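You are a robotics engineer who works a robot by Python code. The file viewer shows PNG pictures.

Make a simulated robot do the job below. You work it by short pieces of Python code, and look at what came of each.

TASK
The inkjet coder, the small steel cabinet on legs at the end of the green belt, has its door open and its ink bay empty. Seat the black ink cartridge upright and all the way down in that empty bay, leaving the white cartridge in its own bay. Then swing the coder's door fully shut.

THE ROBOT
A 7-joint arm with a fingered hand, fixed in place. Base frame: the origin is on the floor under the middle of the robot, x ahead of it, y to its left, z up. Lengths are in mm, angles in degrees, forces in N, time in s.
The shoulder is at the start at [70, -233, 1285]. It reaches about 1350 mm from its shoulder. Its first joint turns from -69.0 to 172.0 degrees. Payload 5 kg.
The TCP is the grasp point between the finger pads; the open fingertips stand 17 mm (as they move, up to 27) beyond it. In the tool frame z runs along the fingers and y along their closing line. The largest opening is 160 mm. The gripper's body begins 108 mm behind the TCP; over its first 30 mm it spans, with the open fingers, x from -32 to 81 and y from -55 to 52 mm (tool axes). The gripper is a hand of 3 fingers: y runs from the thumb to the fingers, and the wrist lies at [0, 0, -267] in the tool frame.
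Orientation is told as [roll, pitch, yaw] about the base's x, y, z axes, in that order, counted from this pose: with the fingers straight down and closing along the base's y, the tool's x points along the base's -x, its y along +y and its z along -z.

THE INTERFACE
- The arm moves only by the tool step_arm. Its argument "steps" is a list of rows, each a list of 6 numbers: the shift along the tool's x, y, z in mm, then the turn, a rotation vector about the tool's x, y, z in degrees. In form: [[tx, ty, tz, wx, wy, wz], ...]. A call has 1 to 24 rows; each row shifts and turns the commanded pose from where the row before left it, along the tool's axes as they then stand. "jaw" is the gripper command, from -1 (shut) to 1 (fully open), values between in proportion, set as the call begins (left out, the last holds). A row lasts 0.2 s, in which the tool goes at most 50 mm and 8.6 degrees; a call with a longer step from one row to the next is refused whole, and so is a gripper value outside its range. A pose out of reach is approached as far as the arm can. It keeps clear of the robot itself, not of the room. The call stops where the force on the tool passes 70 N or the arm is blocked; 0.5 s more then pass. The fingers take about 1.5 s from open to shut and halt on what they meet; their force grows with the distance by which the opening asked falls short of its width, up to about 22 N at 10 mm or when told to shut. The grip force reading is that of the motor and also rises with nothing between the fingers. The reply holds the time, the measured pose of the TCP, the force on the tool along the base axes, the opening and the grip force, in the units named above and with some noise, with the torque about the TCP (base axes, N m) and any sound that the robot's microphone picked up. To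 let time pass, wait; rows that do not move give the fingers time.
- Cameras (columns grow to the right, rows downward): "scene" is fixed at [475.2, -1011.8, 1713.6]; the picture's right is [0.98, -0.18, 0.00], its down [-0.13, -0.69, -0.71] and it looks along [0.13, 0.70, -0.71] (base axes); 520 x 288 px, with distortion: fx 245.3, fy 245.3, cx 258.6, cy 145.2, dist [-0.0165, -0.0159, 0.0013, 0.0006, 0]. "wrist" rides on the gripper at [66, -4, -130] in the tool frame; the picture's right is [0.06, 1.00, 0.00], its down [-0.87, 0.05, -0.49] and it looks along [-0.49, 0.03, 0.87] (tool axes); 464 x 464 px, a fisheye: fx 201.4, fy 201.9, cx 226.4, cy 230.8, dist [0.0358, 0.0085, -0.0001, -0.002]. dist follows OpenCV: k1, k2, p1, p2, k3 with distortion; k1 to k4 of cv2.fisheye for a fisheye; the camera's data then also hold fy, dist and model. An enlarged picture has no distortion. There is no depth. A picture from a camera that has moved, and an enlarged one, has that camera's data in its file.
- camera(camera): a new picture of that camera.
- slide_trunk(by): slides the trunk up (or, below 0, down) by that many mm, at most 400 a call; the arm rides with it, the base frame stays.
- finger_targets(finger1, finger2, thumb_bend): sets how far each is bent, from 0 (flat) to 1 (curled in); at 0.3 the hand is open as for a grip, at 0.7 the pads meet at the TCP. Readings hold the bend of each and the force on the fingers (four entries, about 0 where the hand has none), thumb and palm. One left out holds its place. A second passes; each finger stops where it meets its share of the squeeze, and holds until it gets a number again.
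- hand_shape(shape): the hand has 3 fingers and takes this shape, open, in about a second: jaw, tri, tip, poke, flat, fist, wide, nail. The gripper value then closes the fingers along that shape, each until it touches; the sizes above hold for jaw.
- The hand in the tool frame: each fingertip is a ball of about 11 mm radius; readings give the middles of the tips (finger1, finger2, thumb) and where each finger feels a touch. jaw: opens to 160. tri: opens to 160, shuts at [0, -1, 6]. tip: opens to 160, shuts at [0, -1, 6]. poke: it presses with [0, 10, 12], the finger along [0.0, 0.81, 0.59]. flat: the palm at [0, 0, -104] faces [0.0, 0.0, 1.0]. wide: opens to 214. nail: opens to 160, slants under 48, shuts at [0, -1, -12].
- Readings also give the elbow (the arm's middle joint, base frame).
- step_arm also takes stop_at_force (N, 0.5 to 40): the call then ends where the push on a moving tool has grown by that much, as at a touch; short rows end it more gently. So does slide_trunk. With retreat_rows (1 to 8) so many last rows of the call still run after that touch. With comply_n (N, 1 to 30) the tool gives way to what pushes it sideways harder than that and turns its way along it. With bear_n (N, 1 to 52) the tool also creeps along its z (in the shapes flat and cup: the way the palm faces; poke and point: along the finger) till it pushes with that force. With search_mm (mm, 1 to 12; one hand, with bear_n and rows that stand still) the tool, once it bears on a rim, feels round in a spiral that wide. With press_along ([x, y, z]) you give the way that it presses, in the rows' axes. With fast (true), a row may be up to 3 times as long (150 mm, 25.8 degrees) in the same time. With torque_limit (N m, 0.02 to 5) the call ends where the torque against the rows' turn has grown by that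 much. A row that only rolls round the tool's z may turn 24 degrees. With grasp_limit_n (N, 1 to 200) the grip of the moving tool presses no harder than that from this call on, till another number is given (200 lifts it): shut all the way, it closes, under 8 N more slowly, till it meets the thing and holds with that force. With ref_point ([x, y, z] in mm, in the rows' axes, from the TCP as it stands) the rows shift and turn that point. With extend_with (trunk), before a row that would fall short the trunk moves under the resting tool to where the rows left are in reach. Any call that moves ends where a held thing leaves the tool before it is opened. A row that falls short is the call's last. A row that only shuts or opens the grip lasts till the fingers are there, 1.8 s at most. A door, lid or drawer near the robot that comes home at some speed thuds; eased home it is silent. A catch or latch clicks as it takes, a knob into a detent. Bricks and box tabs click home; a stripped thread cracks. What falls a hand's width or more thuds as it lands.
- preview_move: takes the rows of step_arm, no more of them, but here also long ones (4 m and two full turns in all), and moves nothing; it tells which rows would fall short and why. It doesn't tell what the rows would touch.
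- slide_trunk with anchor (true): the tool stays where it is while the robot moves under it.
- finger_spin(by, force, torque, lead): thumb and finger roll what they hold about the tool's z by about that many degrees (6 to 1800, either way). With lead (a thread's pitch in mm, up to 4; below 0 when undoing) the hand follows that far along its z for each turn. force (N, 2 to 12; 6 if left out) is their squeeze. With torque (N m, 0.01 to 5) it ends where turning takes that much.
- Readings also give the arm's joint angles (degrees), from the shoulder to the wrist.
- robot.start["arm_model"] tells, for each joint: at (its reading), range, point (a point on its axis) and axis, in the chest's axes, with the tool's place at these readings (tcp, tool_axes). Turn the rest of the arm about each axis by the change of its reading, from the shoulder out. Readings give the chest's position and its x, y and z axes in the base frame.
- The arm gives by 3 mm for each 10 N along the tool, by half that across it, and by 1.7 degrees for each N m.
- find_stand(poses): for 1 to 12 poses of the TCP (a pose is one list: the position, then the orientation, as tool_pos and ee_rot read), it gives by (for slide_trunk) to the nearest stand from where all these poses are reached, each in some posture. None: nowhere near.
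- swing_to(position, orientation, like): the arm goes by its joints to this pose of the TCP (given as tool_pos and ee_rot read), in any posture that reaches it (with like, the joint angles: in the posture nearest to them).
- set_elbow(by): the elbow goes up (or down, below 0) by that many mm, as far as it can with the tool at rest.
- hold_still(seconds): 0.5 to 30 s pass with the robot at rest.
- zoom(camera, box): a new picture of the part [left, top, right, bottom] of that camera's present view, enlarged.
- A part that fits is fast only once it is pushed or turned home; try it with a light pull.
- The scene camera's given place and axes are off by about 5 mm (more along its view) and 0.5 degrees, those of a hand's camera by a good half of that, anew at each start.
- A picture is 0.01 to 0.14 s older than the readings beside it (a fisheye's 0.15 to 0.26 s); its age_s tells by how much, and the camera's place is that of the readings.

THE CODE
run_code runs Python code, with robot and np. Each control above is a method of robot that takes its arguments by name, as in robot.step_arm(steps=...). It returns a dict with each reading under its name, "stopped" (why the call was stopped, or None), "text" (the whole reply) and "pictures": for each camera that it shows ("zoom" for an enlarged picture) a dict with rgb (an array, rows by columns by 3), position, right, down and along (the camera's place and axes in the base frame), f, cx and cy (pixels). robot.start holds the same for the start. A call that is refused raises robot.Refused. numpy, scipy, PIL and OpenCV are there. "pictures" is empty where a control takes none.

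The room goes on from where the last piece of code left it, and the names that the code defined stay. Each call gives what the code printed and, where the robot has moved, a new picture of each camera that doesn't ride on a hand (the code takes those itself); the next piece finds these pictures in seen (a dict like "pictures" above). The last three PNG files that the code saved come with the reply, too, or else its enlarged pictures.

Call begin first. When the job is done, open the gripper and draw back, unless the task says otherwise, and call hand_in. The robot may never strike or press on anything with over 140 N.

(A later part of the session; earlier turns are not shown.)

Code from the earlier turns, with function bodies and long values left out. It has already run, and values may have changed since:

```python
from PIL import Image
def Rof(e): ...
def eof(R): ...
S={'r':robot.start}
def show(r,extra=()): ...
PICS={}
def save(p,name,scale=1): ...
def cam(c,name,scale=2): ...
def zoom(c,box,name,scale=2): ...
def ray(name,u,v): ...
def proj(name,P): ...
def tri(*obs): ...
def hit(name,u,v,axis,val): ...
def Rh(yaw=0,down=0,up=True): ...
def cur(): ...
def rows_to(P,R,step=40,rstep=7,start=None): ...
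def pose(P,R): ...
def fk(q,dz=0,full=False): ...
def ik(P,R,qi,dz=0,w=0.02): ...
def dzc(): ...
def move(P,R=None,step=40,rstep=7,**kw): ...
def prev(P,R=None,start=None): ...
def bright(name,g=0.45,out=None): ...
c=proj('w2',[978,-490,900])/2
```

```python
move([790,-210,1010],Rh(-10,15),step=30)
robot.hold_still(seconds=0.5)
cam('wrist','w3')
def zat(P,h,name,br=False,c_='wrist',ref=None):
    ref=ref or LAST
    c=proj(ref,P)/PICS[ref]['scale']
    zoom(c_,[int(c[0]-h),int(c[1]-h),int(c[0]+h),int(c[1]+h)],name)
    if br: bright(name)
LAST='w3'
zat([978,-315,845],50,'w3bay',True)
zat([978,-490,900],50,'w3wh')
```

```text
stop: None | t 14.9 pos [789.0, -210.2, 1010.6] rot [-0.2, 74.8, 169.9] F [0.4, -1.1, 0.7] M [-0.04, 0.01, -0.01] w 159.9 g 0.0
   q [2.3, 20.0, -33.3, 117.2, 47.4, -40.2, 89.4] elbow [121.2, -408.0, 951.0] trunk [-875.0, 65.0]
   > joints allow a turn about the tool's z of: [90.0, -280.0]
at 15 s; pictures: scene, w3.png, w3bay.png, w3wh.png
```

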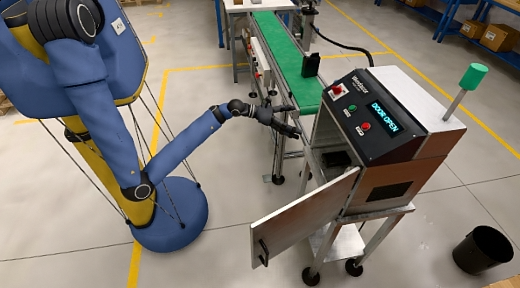

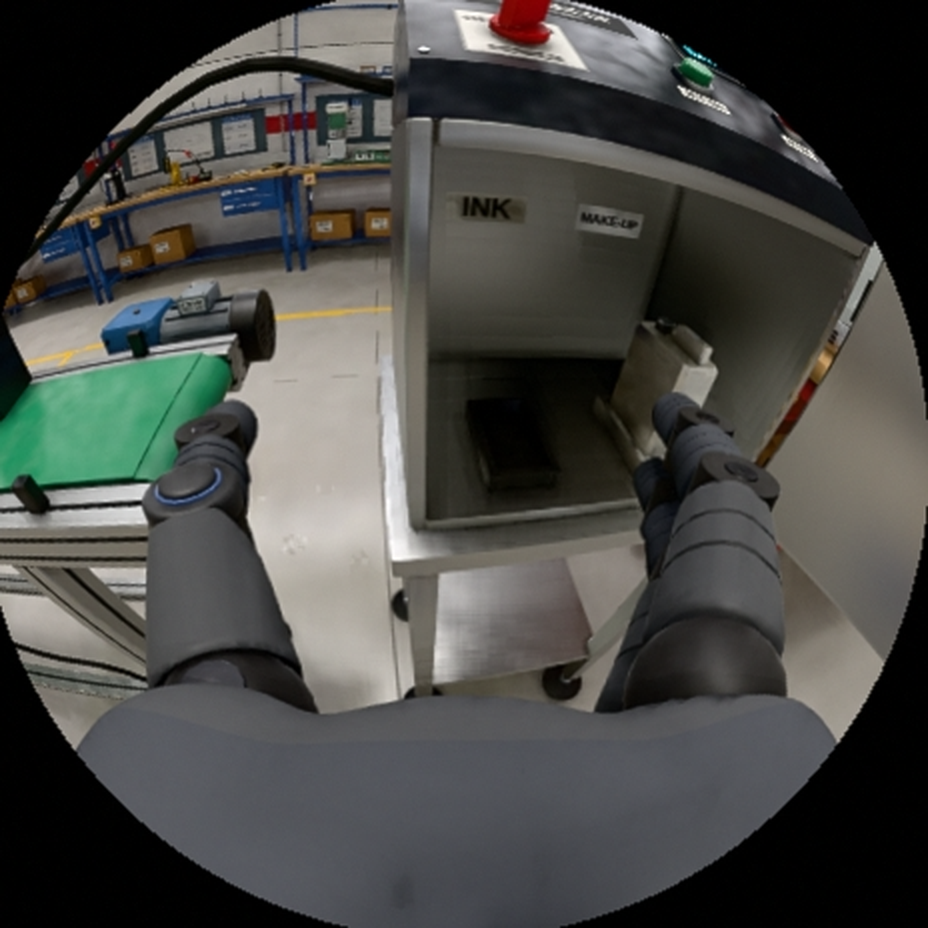

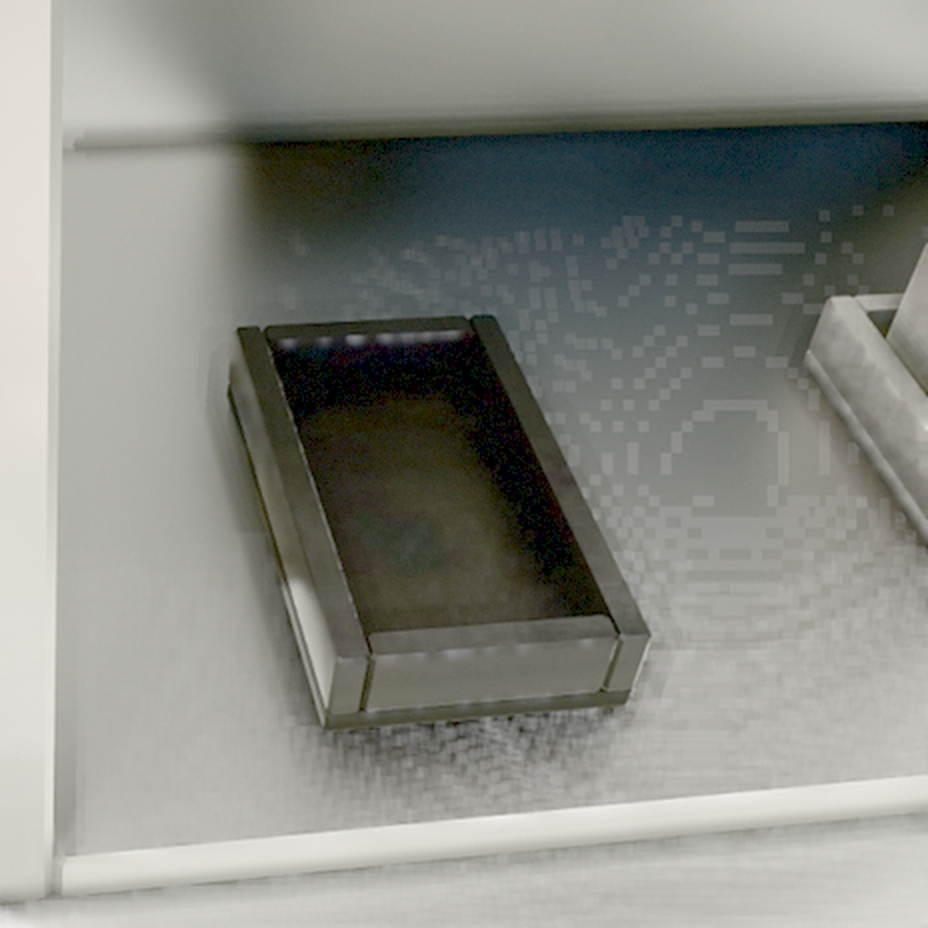

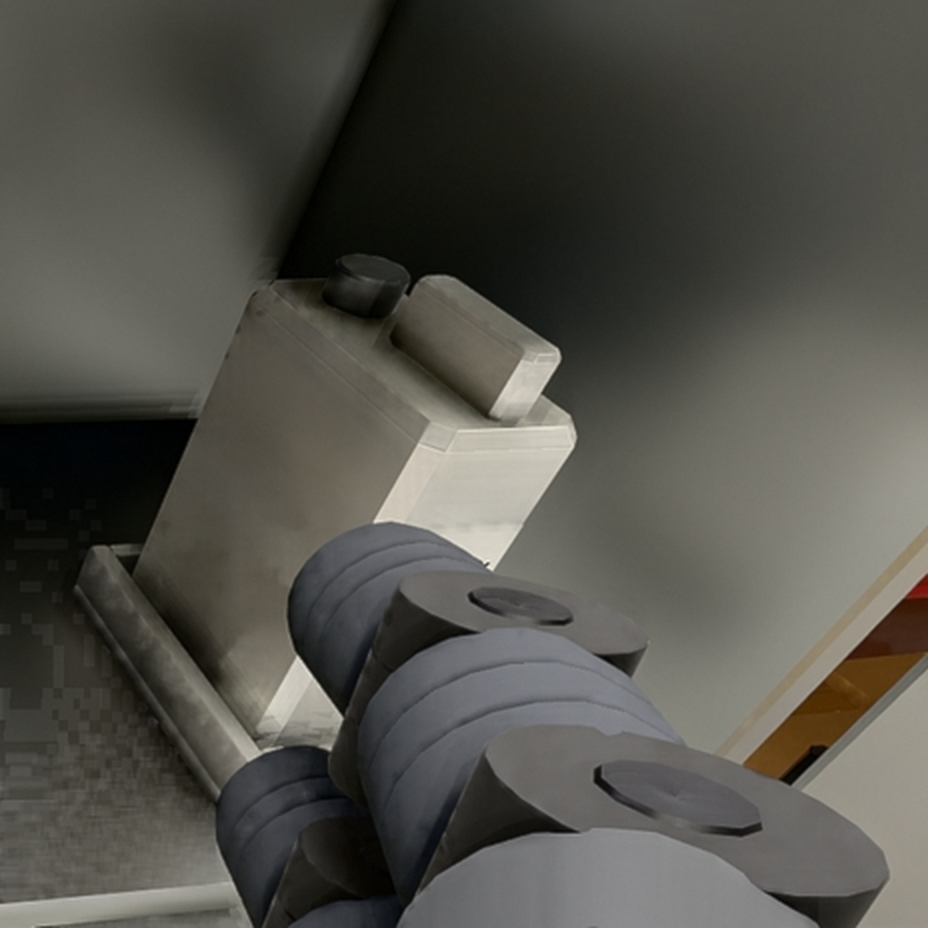

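```python
B={}
B['FL']=tri(('w2bay',271,673),('w3bay',335,657),('w1bay',107,613))
B['FR']=tri(('w2bay',663,692),('w3bay',651,634),('w1bay',320,624))
B['BL']=tri(('w2bay',356,290),('w3bay',236,328),('w1bay',143,387))
B['BR']=tri(('w2bay',664,308),('w3bay',495,316),('w1bay',326,397))
B['FLb']=tri(('w2bay',279,755),('w3bay',327,729))
B['FRb']=tri(('w2bay',656,773),('w3bay',626,705))
B['inFL']=tri(('w2bay',316,648),('w3bay',368,633))
B['inFR']=tri(('w2bay',621,661),('w3bay',609,614))
for k,v in B.items(): print(k,v)
print('white cap',tri(('w2wh',372,281),('w3wh',372,268),('w1bay',755,183)))
print('white top FL',tri(('w2wh',376,453),('w3wh',447,451),('w1bay',716,376)))
print('white top FR',tri(('w3wh',570,446),('w1bay',847,378)))
print('white top BL',tri(('w2wh',270,308),('w3wh',252,295),('w1bay',664,197)))
print('white tab front',tri(('w2wh',478,366),('w3wh',543,355),('w1bay',797,298)))
print('opening top L',tri(('w2',193,107),('w3',436,143),('w1cab',93,364)))
print('opening bot L',tri(('w2',293,521),('w3',426,521),('w1cab',170,695)))
print('back bot L',tri(('w2',357,351),('w1cab',215,523)))
print('opening top R',tri(('w3',857,260),('w1cab',730,407)))
print('belt blk',tri(('w3',27,478),('w1',106,414)))
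```

```text
FL (array([ 932.6, -279.5,  834. ]), [0.6, 1.3, 0.9])
FR (array([ 932.5, -352.5,  834.3]), [0.8, 0.9, 0.9])
BL (array([1051.8, -279.5,  835.9]), [0.3, 0.9, 0.8])
BR (array([1051.9, -351.2,  836.1]), [0.4, 0.8, 0.5])
FLb (array([ 929.7, -279.4,  814.4]), [0.6, 0.6])
FRb (array([ 931.5, -351.9,  812.2]), [0.5, 0.5])
inFL (array([ 936.1, -287.1,  837.9]), [0.7, 0.7])
inFR (array([ 937.6, -343.6,  837. ]), [0.5, 0.5])
white cap (array([1019.8, -484. ,  960.8]), [0.8, 0.9, 1.0])
white top FL (array([ 941.4, -465.5,  944.2]), [0.4, 1.1, 1.4])
white top FR (array([ 943.3, -505.6,  944. ]), [0.5, 0.5])
white top BL (array([1035.6, -459.9,  944.2]), [1.0, 1.9, 1.1])
white tab front (array([ 948. , -484.6,  968.2]), [0.4, 1.2, 0.8])
opening top L (array([ 903.3, -214.3, 1104.7]), [1.1, 2.2, 1.3])
opening bot L (array([ 903.2, -215.1,  810.1]), [0.7, 2.5, 2.7])
back bot L (array([1174. , -218.8,  819.2]), [0.9, 0.9])
opening top R (array([ 906.7, -588.2, 1103.5]), [0.3, 0.3])
belt blk (array([873. , 114.5, 931.8]), [1.2, 1.2])
at 15 s; pictures: none, as the robot has not moved
```

```python
prev([800,50,1100],Rh(15,15))
prev([900,270,1080],Rh(15,15),start=(np.array([800,50,1100.]),Rh(15,15)))
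move([780,-150,1090],Rh(0,15),step=35)
move([860,180,1090],Rh(25,15),step=35)
robot.hold_still(seconds=0.5)
cam('wrist','w4'); LAST='w4'
zat([1085,375,950],50,'w4c',True)
```

```text
every row is in reach
fingertips at the last pose, as now bent (base frame): [[833.0, -33.0, 1112.0], [826.0, -35.0, 1083.0], [782.0, 141.0, 1098.0]]
every row is in reach
fingertips at the last pose, as now bent (base frame): [[967.0, -142.0, 1003.0], [960.0, -141.0, 974.0], [994.0, 38.0, 989.0]]
stop: None | t 16.3 pos [779.5, -148.6, 1089.8] rot [1.3, 74.7, -179.0] F [-0.7, -0.5, -0.4] M [-0.02, 0.0, -0.01] w 159.9 g 0.1
   q [5.6, 21.2, -35.2, 125.1, 41.9, -48.6, 87.9] elbow [150.1, -414.7, 958.3] trunk [-875.0, 65.0]
   > joints allow a turn about the tool's z of: [90.0, -280.0]
stop: None | t 18.8 pos [860.7, 179.9, 1090.4] rot [0.9, 75.7, -153.9] F [-0.8, -0.2, 0.5] M [-0.01, 0.02, -0.02] w 159.9 g 0.0
   q [20.5, 7.0, -44.5, 106.0, 14.5, -44.6, 102.2] elbow [292.6, -276.6, 970.8] trunk [-875.0, 65.0]
   > joints allow a turn about the tool's z of: [50.0, -360.0]
at 19 s; pictures: scene, w4.png, w4c.png
```

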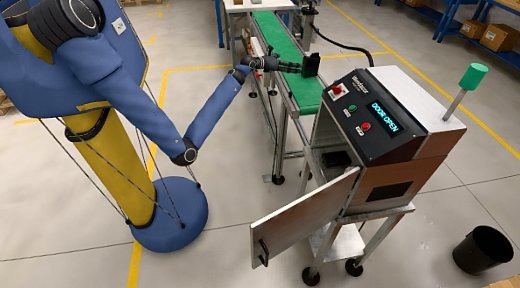

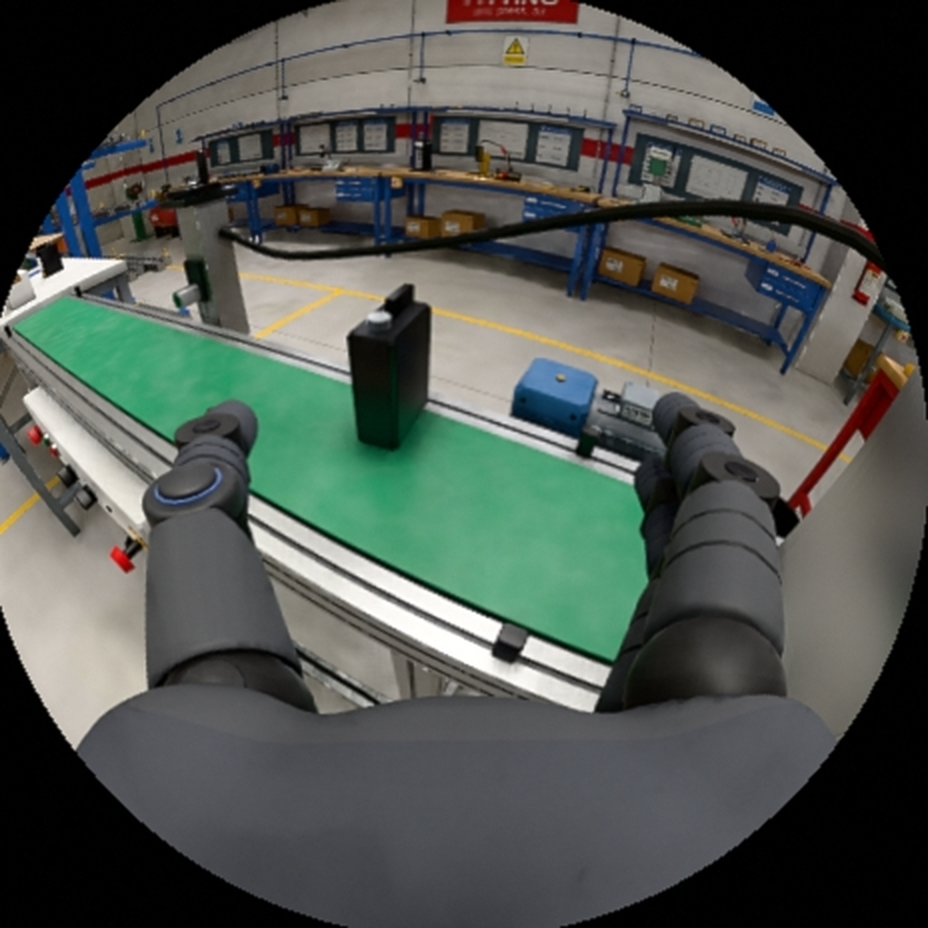

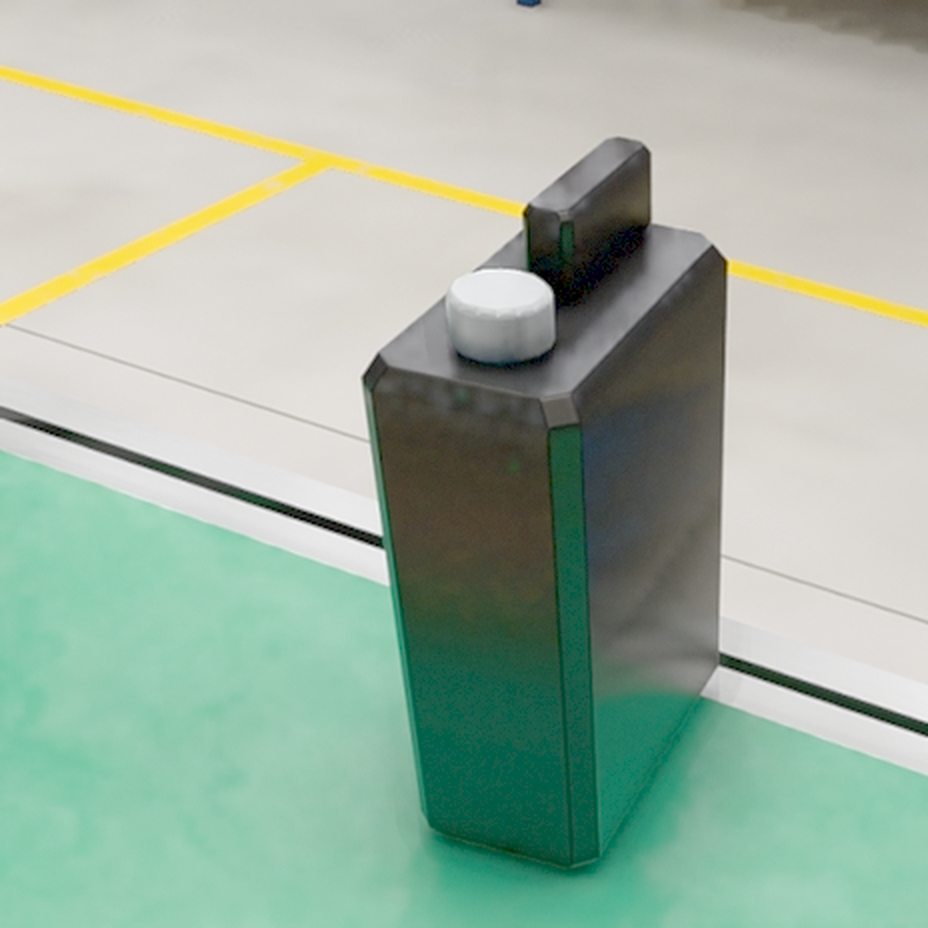

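```python
prev([930,360,1040],Rh(5,15))
move([930,360,1040],Rh(5,15),step=30)
robot.hold_still(seconds=0.5)
cam('wrist','w5'); LAST='w5'
zat([1060,365,960],65,'w5c',True)
```

```text
every row is in reach
fingertips at the last pose, as now bent (base frame): [[947.0, 271.0, 1054.0], [939.0, 271.0, 1025.0], [926.0, 452.0, 1040.0]]
stop: None | t 21.2 pos [930.9, 360.3, 1040.5] rot [-0.4, 74.9, -175.3] F [0.0, 0.6, -1.7] M [-0.02, -0.01, -0.05] w 159.9 g 0.1
   q [36.7, -13.7, -66.5, 68.5, 54.8, -41.8, 101.7] elbow [405.9, -66.0, 1062.9] trunk [-875.0, 65.0]
   > joints allow a turn about the tool's z of: [0.0, -360.0]
at 22 s; pictures: scene, w5.png, w5c.png
```

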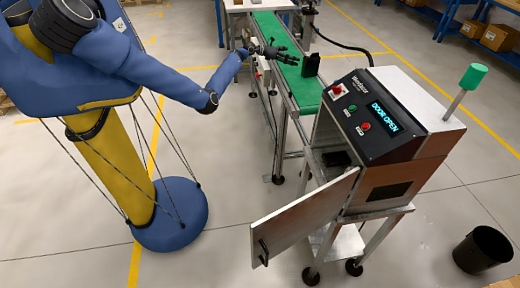

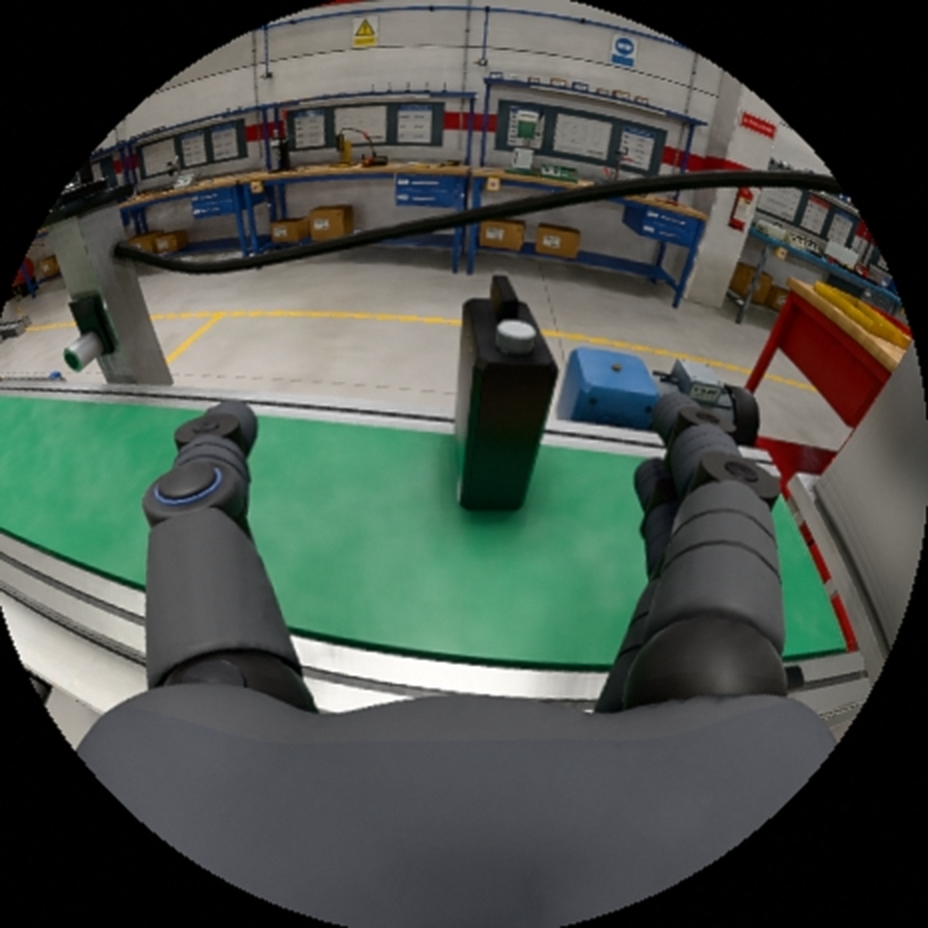

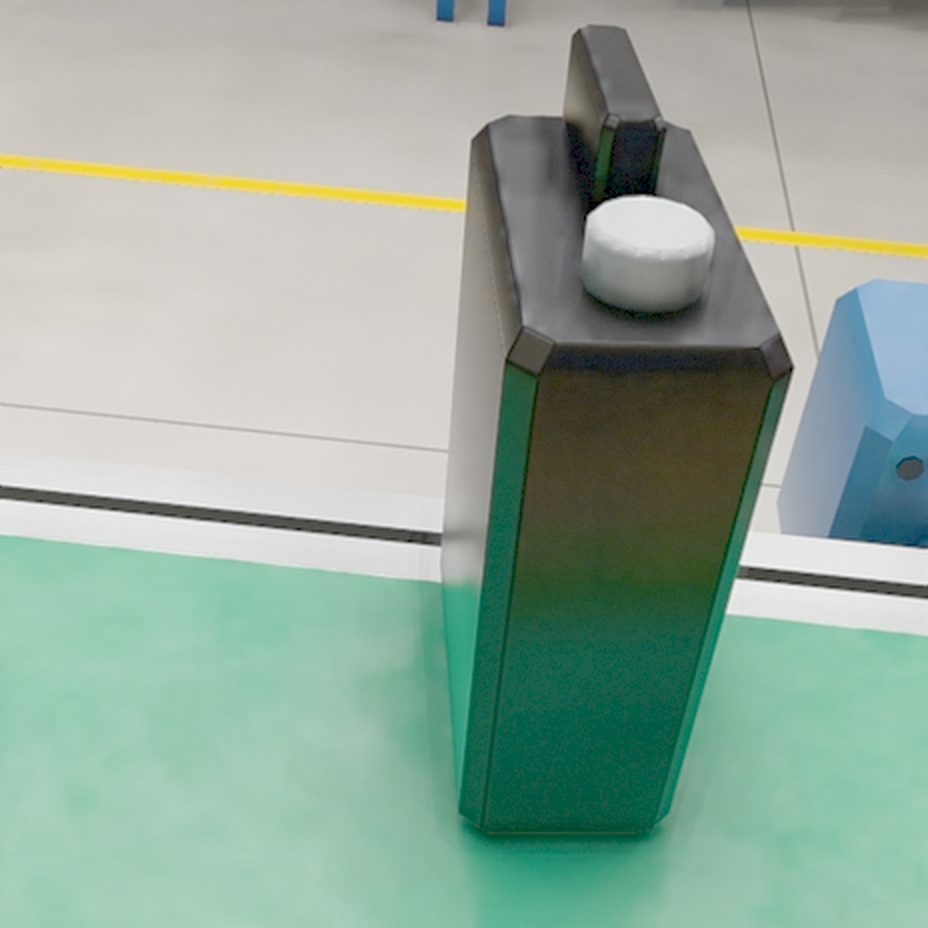

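```python
C={}
C['cap']=tri(('w4c',500,290),('w5c',649,223))
C['front face top L']=tri(('w4c',371,391),('w5c',539,375))
C['front face top R']=tri(('w4c',550,429),('w5c',774,381))
C['front face bot L']=tri(('w4c',428,822),('w5c',483,826))
C['front face bot R']=tri(('w4c',570,862),('w5c',655,826))
C['top back R']=tri(('w4c',703,233),('w5c',688,130))
C['top front R']=tri(('w4c',572,393),('w5c',779,333))
C['top front L']=tri(('w4c',379,352),('w5c',524,326))
C['side R top front']=tri(('w4c',581,424),('w5c',794,367))
C['tab back']=tri(('w4c',628,139),('w5c',603,26))
C['tab front']=tri(('w4c',548,208),('w5c',635,120))
for k,v in C.items(): print(k,v)
zt=C['top front R'][0][2]
print(hit('w5c',524,326,2,zt),hit('w5c',490,122,2,zt),hit('w5c',779,333,2,zt),hit('w5c',688,130,2,zt))
print(hit('w4c',572,393,2,zt),hit('w4c',713,244,2,zt))
```

```text
cap (array([1036.8,  335.8, 1038. ]), [0.0, 0.0])
front face top L (array([1011. ,  351.7, 1022. ]), [0.0, 0.0])
front face top R (array([1017.4,  312.1, 1021.8]), [0.2, 0.2])
front face bot L (array([1010.3,  351.5,  903.3]), [0.3, 0.3])
front face bot R (array([1015.8,  311.9,  903.6]), [0.0, 0.0])
top back R (array([1105.4,  325.2, 1028.7]), [1.1, 1.1])
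top front R (array([1025.5,  311.7, 1026.4]), [0.2, 0.2])
top front L (array([1019.1,  355.1, 1026.2]), [0.1, 0.1])
side R top front (array([1023. ,  308.2, 1021.6]), [0.1, 0.1])
tab back (array([1106.4,  346.1, 1046.6]), [0.1, 0.1])
tab front (array([1061.5,  339.5, 1046. ]), [0.4, 0.4])
[1018.6  355.1 1026.4] [1102.4  367.4 1026.4] [1025.1  311.8 1026.4] [1108.5  324.8 1026.4]
[1025.7  311.8 1026.4] [1108.7  324.1 1026.4]
at 22 s; pictures: none, as the robot has not moved
```

```python
show(robot.slide_trunk(by=-100,anchor=True))
CY=8.5; u=np.array([np.cos(np.radians(CY)),np.sin(np.radians(CY)),0])
Cc=np.array([1014,331.9,0])+49*u
RG=Rh(CY,10)
G=Cc-4*u+[0,0,978]
pre=G-110*u+[0,0,15]
print(G,pre)
print(robot.preview_move(steps=rows_to(pre,RG)+rows_to(G,RG,start=(pre,RG))+rows_to(G+[0,0,80],RG,start=(G,RG)))['text'])
q,e=ik(G,RG,np.array(S['r']['joint angles']),dz=dzc()); print(q.round(0),e,fk(q,dzc(),True)[2].round(0))
```

```text
stop: None | t 23.9 pos [929.5, 361.4, 1041.5] rot [-1.0, 74.8, -175.9] F [-1.1, -0.2, 0.4] M [-0.01, -0.01, -0.01] w 159.9 g 0.1
   q [40.9, -14.2, -65.4, 75.3, 59.2, -49.6, 93.7] elbow [433.7, -61.2, 989.4] trunk [-775.0, 165.0]
[1058.50571385  338.5514235   978.        ] [949.71396888 322.29238828 993.        ]
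every row is in reach
fingertips at the last pose, as now bent (base frame): [[1080.0, 249.0, 1071.0], [1075.0, 248.0, 1042.0], [1050.0, 429.0, 1056.0]]
[ 43. -14. -58.  57.  38. -32. 111.] 0.004948693750538407 [[  71. -145. 1385.]
 [  71. -233. 1385.]
 [ 183. -193. 1266.]
 [ 455.  -68. 1008.]
 [ 715.  269.  993.]
 [ 799.  300. 1024.]
 [ 852.  308. 1015.]]
at 24 s; pictures: scene
```

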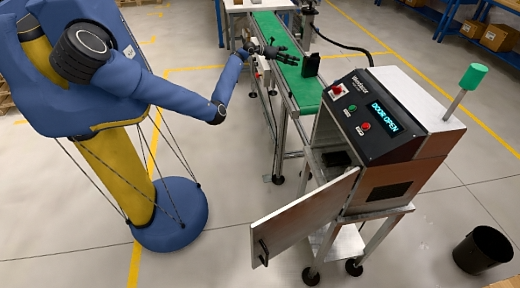

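```python
move(pre,RG,step=20,jaw=0.5)
show(robot.hold_still(seconds=0.6),('fingertips',))
cam('wrist','w6'); LAST='w6'
zat([1040,335,960],80,'w6c',True)
for k in ['cap','front face top L','front face top R','front face bot L','front face bot R']: print(k,proj('w6c',C[k][0]).round(0))
```

```text
stop: None | t 25.1 pos [949.3, 322.0, 992.6] rot [-0.1, 79.9, -171.6] F [-0.3, 0.3, 0.0] M [0.0, -0.01, -0.01] w 122.1 g 1.9
   q [37.7, -7.9, -64.9, 76.3, 50.1, -40.4, 101.7] elbow [420.6, -121.2, 958.5] trunk [-775.0, 165.0]
   > joints allow a turn about the tool's z of: [30.0, -360.0]
stop: None | t 25.7 pos [949.4, 321.7, 992.4] rot [-0.1, 79.9, -171.5] F [0.6, -0.5, 0.5] M [0.0, -0.03, 0.01] w 119.1 g 0.0
   q [37.7, -7.9, -64.8, 76.4, 50.0, -40.4, 101.7] elbow [417.0, -120.6, 956.4] trunk [-775.0, 165.0]
   fingertips [[15.0, 70.0, 7.0], [-15.3, 70.4, 7.1], [0.2, -71.9, 5.0]]
   > mean force: [-0.07, 0.13, -0.18]
cap [486. 145.]
front face top L [370. 267.]
front face top R [595. 282.]
front face bot L [370. 749.]
front face bot R [528. 757.]
at 26 s; pictures: scene, w6.png, w6c.png
```

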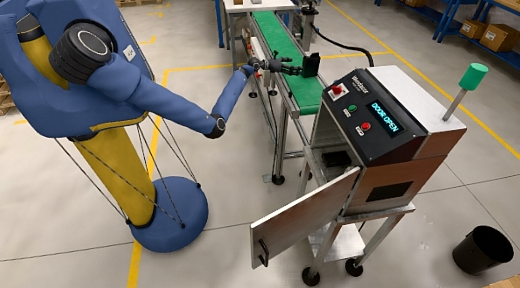

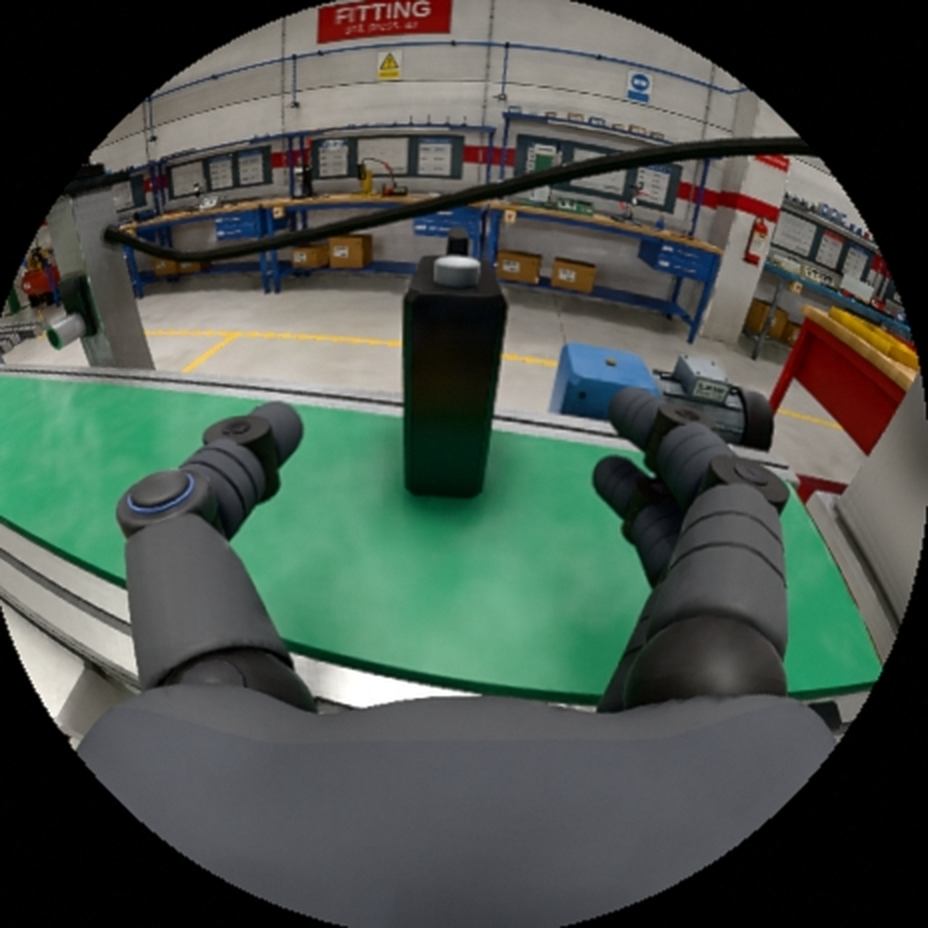

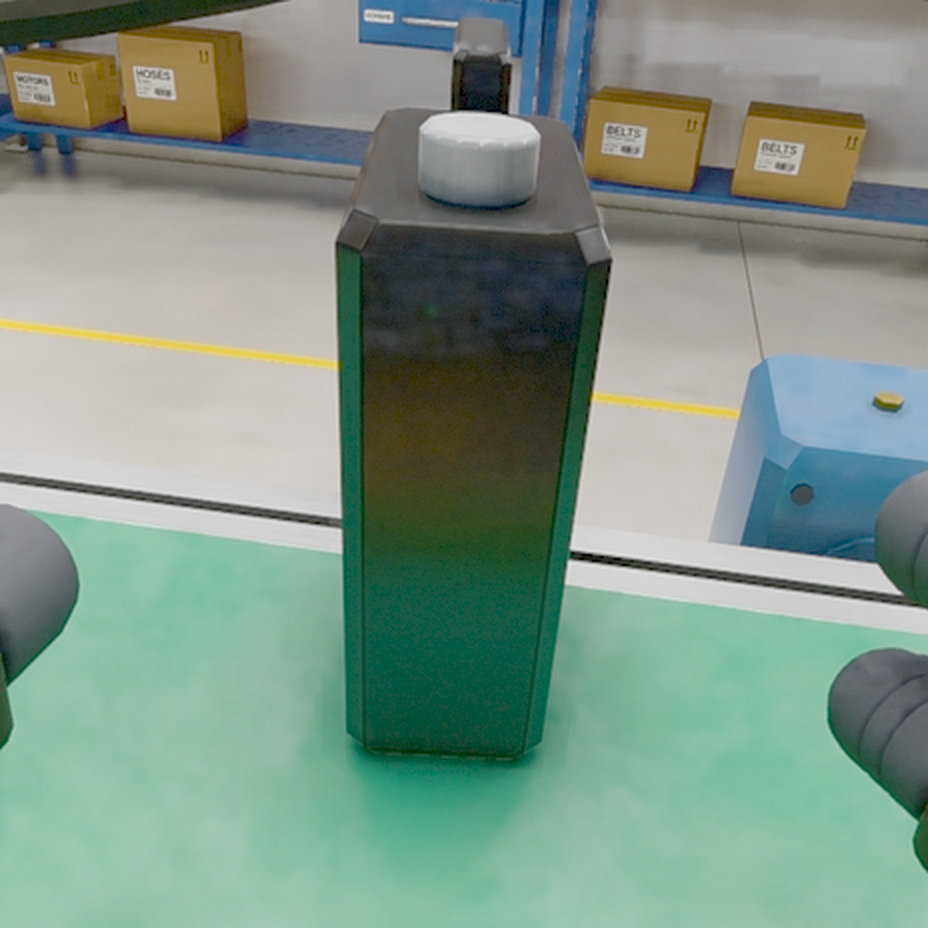

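```python
C['front face top L']=tri(('w4c',371,391),('w5c',539,375),('w6c',362,251))
C['front face top R']=tri(('w4c',550,429),('w5c',774,381),('w6c',587,266))
C['front face bot L']=tri(('w4c',428,822),('w5c',483,826),('w6c',364,747))
C['front face bot R']=tri(('w4c',570,862),('w5c',655,826),('w6c',524,754))
for k in ['front face top L','front face top R','front face bot L','front face bot R']: print(k,C[k])
G=G+[0,0.8,0]
move(G,RG,step=10,stop_at_force=5)
show(robot.hold_still(seconds=0.5),('fingertips','finger forces'))
cam('wrist','w7')
zoom('scene',[250,35,350,95],'s7')
```

```text
front face top L (array([1010.2,  351.9, 1023.3]), [1.2, 0.8, 1.8])
front face top R (array([1017. ,  312.6, 1022.9]), [1.1, 1.0, 1.9])
front face bot L (array([1010.6,  352.2,  903.1]), [0.5, 0.8, 1.1])
front face bot R (array([1016.2,  312.4,  903.5]), [0.4, 0.6, 0.9])
stop: None | t 30.8 pos [1057.7, 338.7, 977.6] rot [0.0, 79.9, -171.5] F [-0.3, -1.0, -0.8] M [0.0, 0.01, 0.0] w 119.8 g 0.2
   q [43.8, -13.3, -58.9, 57.5, 38.4, -32.6, 112.0] elbow [460.4, -71.8, 1011.7] trunk [-775.0, 165.0]
   > joints allow a turn about the tool's z of: [10.0, -360.0]
stop: None | t 31.3 pos [1057.8, 338.6, 977.6] rot [0.0, 79.9, -171.5] F [0.1, -1.0, -1.0] M [-0.03, -0.01, 0.04] w 119.8 g 0.1
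   q [43.8, -13.3, -58.9, 57.5, 38.4, -32.6, 112.0] elbow [460.4, -71.8, 1011.7] trunk [-775.0, 165.0]
   fingertips [[14.4, 69.9, 5.3], [-14.7, 69.5, 5.7], [0.2, -71.9, 5.0]]
   finger forces [0.0, 0.0, 0.1, 0.0, 0.1, 0.0]
   > mean force: [0.08, -0.46, 0.23]
at 31 s; pictures: scene, w7.png, s7.png
```

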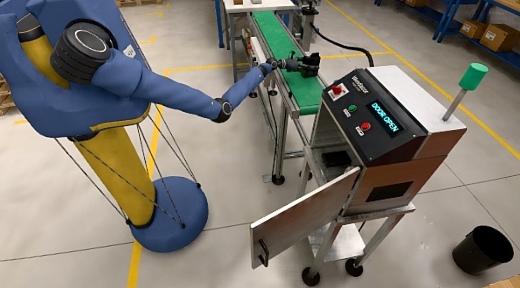

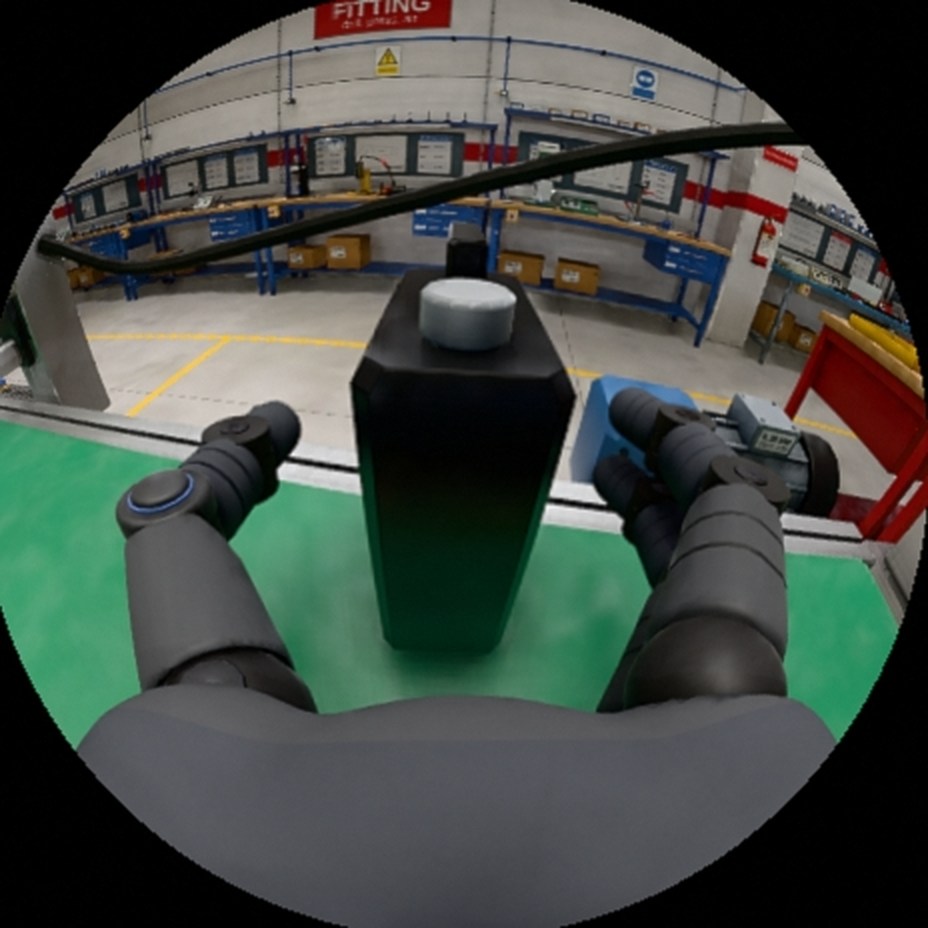

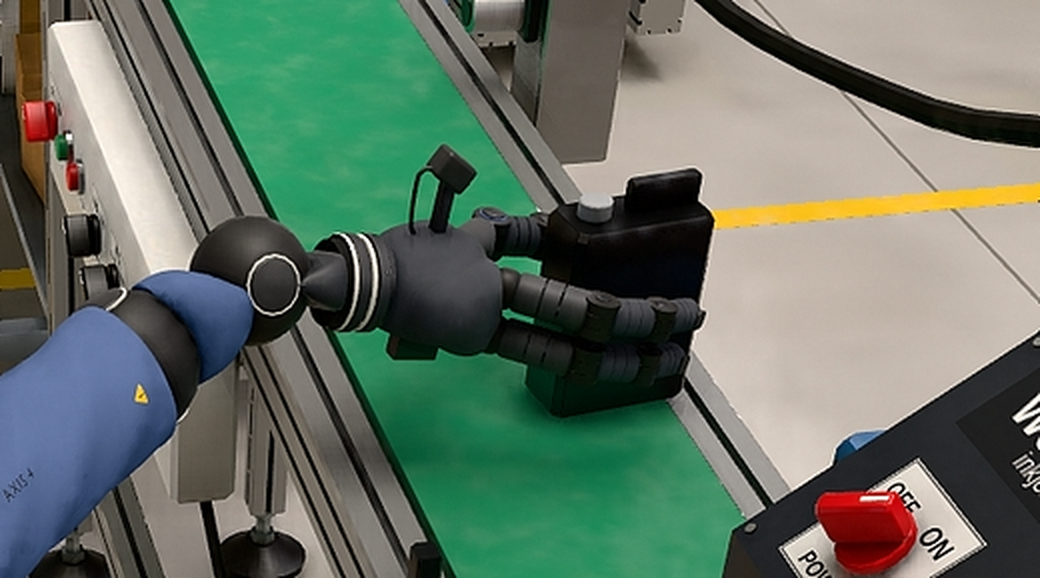

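```python
Z=[0,0,0,0,0,0]
show(robot.step_arm(steps=[Z]*3,jaw=-0.25),('fingertips','finger forces'))
show(robot.step_arm(steps=[Z]*6,jaw=-1),('fingertips','finger forces'))
show(robot.hold_still(seconds=0.5),('fingertips','finger forces'))
cam('wrist','w8'); bright('w8',0.6)
zoom('scene',[250,35,350,95],'s8')
```

```text
stop: None | t 33.2 pos [1057.8, 338.6, 977.6] rot [0.0, 79.9, -171.5] F [-0.1, 0.4, -0.2] M [0.02, -0.01, 0.02] w 59.9 g 0.1
   q [43.8, -13.3, -58.9, 57.5, 38.4, -32.6, 112.0] elbow [460.4, -71.8, 1011.7] trunk [-775.0, 165.0]
   fingertips [[14.8, 39.4, 6.2], [-15.7, 39.8, 6.0], [0.1, -42.1, 4.4]]
   finger forces [0.0, 0.1, 0.1, 0.0, 0.0, 0.1]
   > mean force: [0.01, 0.19, -0.24]
   > joints allow a turn about the tool's z of: [10.0, -360.0]
stop: None | t 35.9 pos [1058.1, 338.8, 977.6] rot [0.2, 79.9, -171.4] F [0.1, 2.2, -0.5] M [0.03, 0.0, 0.01] w 45.5 g 21.8
   q [43.8, -13.3, -58.8, 57.5, 38.4, -32.6, 112.0] elbow [454.9, -70.4, 1007.4] trunk [-775.0, 165.0]
   fingertips [[14.8, 32.4, 5.9], [-15.2, 33.0, 5.5], [0.3, -34.2, 3.9]]
   finger forces [9.8, 9.6, 0.1, 0.1, 21.3, 0.0]
   > mean force: [0.58, 0.65, -0.01]
   > touch: [[14.8, 24.7, 6.1], [-14.7, 24.3, 5.7], [0.1, -25.5, 4.0]]
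   > joints allow a turn about the tool's z of: [10.0, -360.0]
stop: None | t 36.4 pos [1058.2, 338.6, 977.6] rot [-0.2, 79.9, -171.6] F [-0.2, 1.6, 0.5] M [0.06, -0.01, -0.01] w 45.5 g 21.8
   q [43.8, -13.3, -58.8, 57.5, 38.3, -32.7, 112.0] elbow [457.2, -74.5, 1009.5] trunk [-775.0, 165.0]
   fingertips [[14.8, 32.4, 5.9], [-15.2, 33.0, 5.5], [0.3, -34.2, 3.9]]
   finger forces [9.8, 9.8, 0.0, 0.0, 21.3, 0.1]
   > mean force: [0.73, 1.38, -0.19]
   > touch: [[14.7, 25.1, 6.9], [-14.0, 24.6, 6.5], [0.0, -24.8, 3.8]]
at 36 s; pictures: scene, w8.png, s8.png
```

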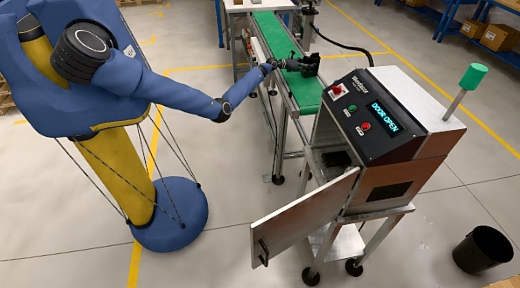

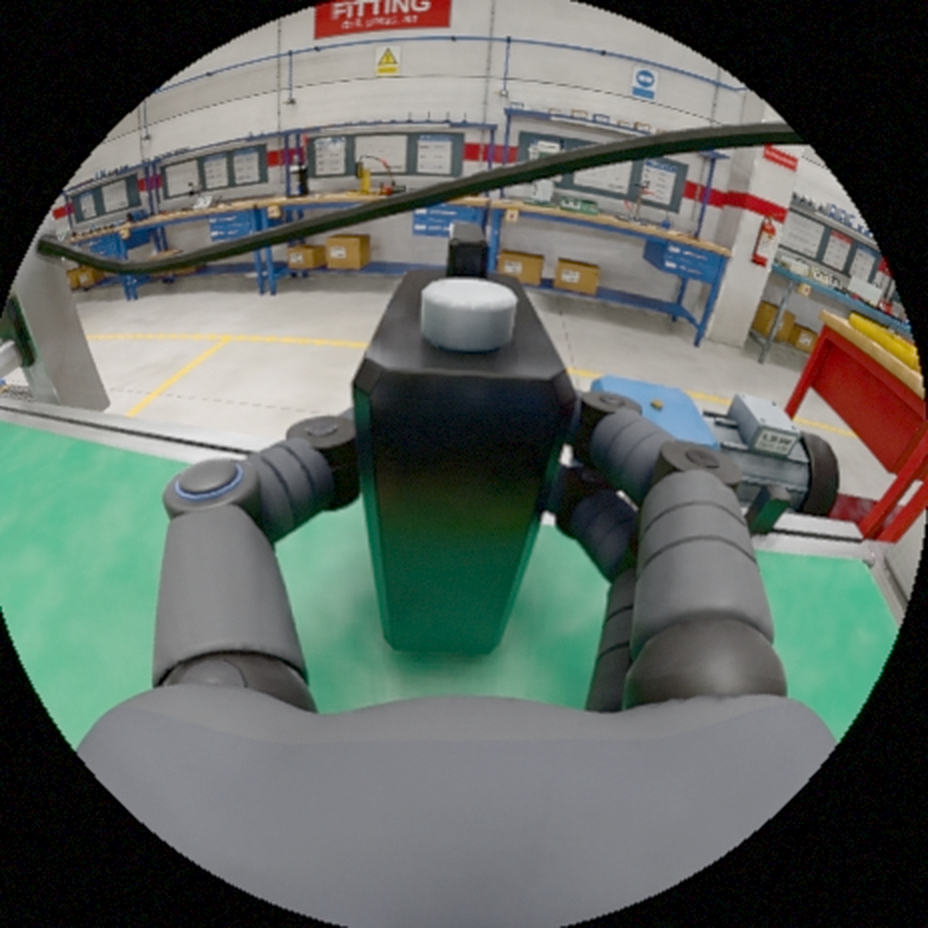

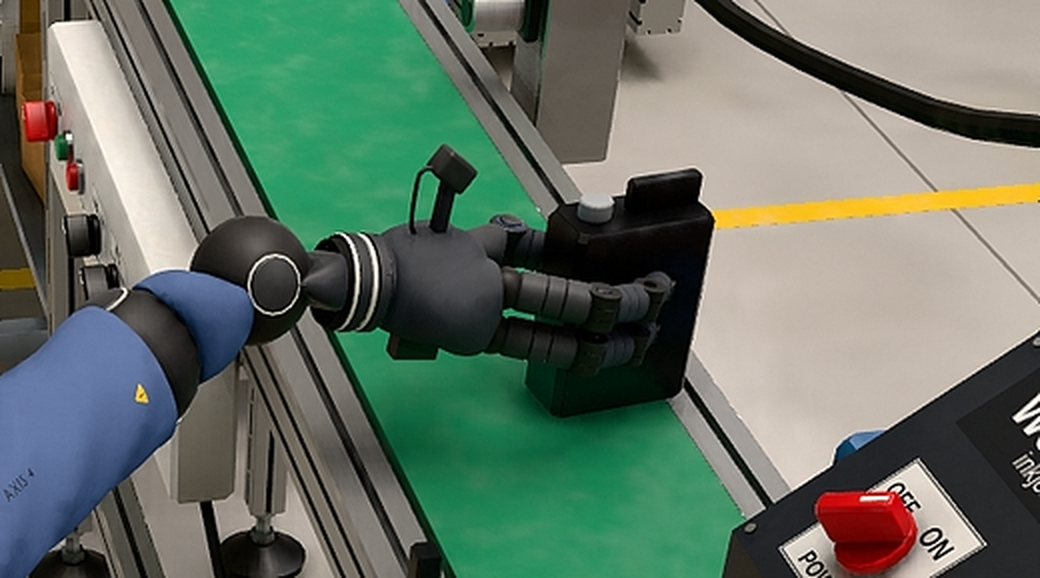

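```python
HB=[110,100,350,340]
zoom('wrist',HB,'h0'); bright('h0')
Pg,Rg=cur()
move(Pg+[0,0,24],RG,step=6)
show(robot.hold_still(seconds=0.8),('fingertips','finger forces'))
zoom('wrist',HB,'h1'); bright('h1')
```

```text
stop: None | t 37.6 pos [1059.2, 337.1, 1001.9] rot [1.0, 80.0, -170.6] F [-0.1, 0.4, -5.1] M [0.01, 0.05, -0.01] w 45.1 g 21.6
   q [44.4, -12.8, -58.8, 59.9, 38.8, -34.7, 110.7] elbow [458.2, -77.7, 1014.0] trunk [-775.0, 165.0]
   > touch: [[15.1, 25.3, 5.8], [-15.1, 25.7, 6.4], [-0.1, -24.6, 3.7]]
   > joints allow a turn about the tool's z of: [10.0, -360.0]
stop: None | t 38.4 pos [1059.2, 337.3, 1002.0] rot [0.9, 80.0, -170.6] F [0.3, 0.6, -5.7] M [0.0, 0.01, -0.04] w 45.1 g 22.2
   q [44.4, -12.8, -58.8, 59.9, 38.8, -34.6, 110.7] elbow [458.2, -77.7, 1014.0] trunk [-775.0, 165.0]
   fingertips [[14.8, 32.4, 5.9], [-15.2, 33.0, 5.5], [0.3, -34.2, 3.9]]
   finger forces [10.1, 9.9, 0.0, 0.0, 20.0, 0.1]
   > mean force: [-0.33, 0.32, -5.06]
   > touch: [[14.8, 24.6, 6.4], [-14.4, 24.7, 5.9], [0.1, -24.8, 4.1]]
at 38 s; pictures: scene, h0.png, h1.png
```

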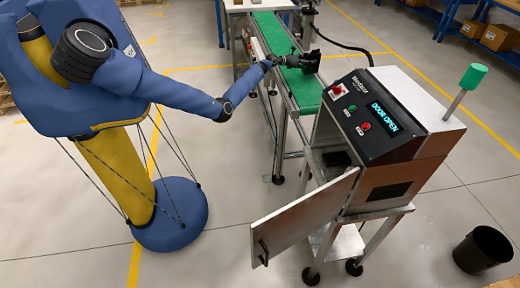

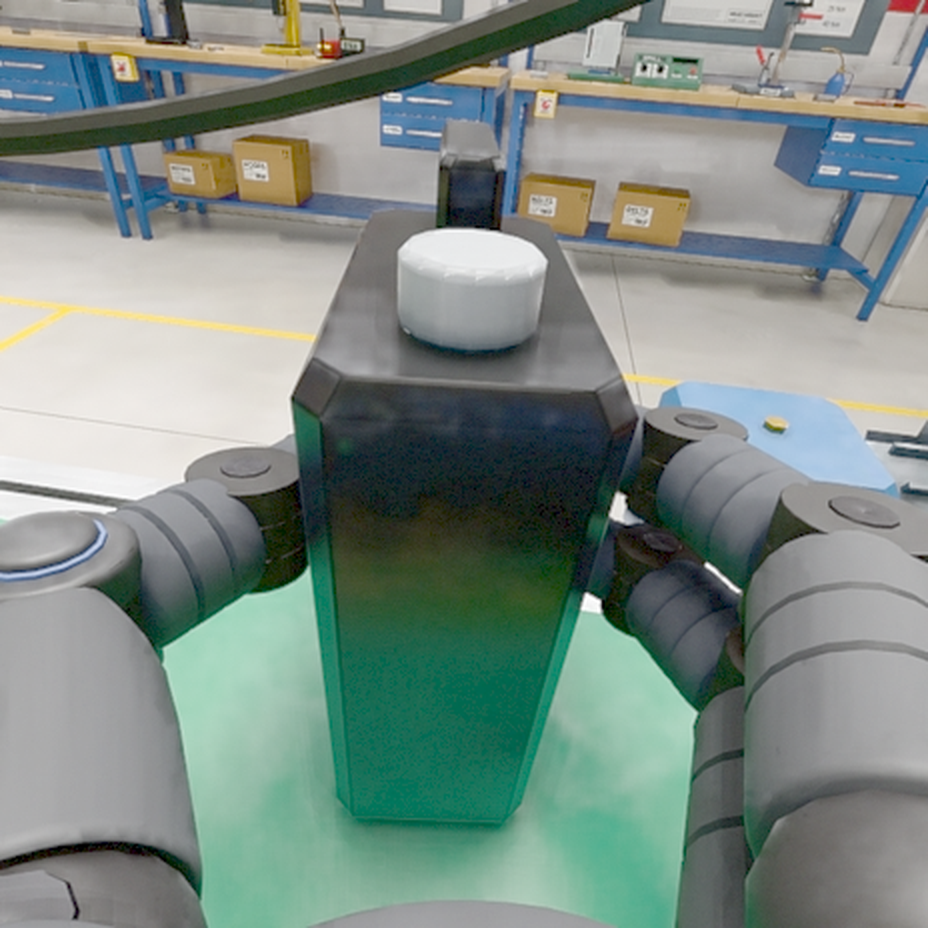

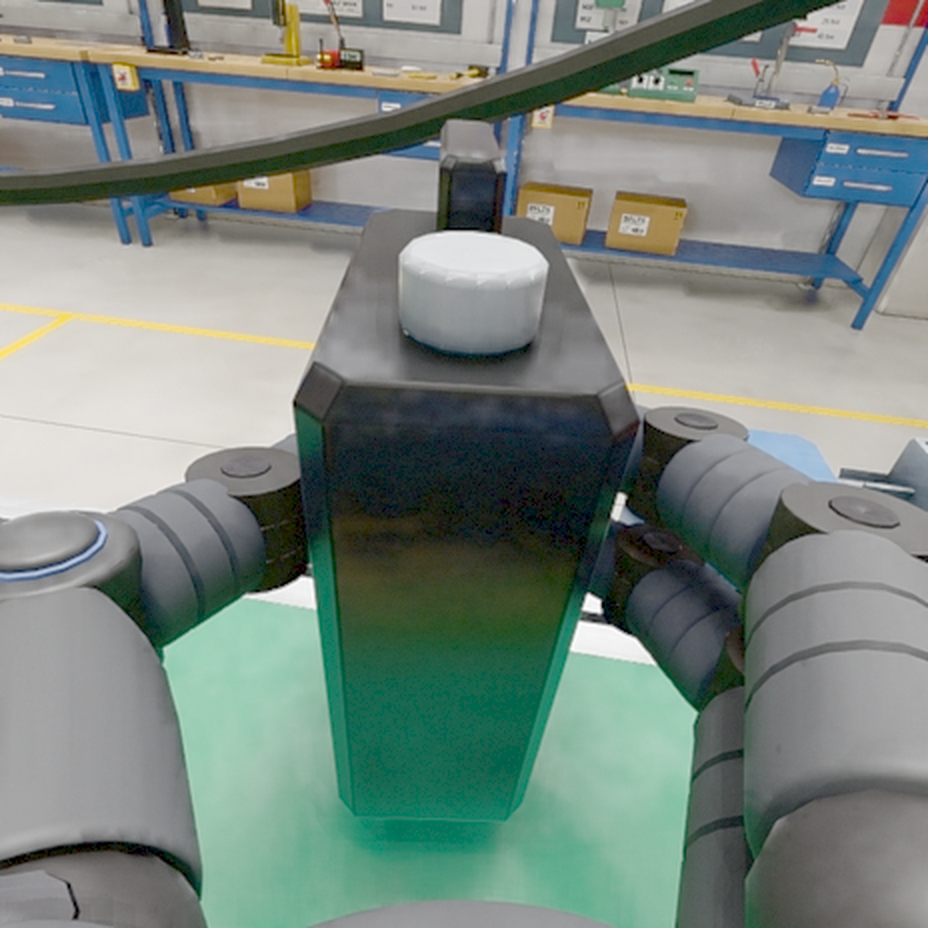

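```python
RB=Rh(0,10)
way=[([1040,330,1050],RG),([820,150,1050],Rh(12,10)),([780,-100,1040],Rh(5,10)),([780,-316,1000],RB)]
st=cur(); rows=[]
for P,R in way:
    rows+=rows_to(P,R,100,20,start=st); st=(np.array(P,float),R)
print(robot.preview_move(steps=rows)['text'])
```

```text
every row is in reach
fingertips at the last pose, as now bent (base frame): [[784.0, -346.0, 1012.0], [779.0, -346.0, 983.0], [780.0, -279.0, 998.0]]
at 38 s; pictures: scene
```

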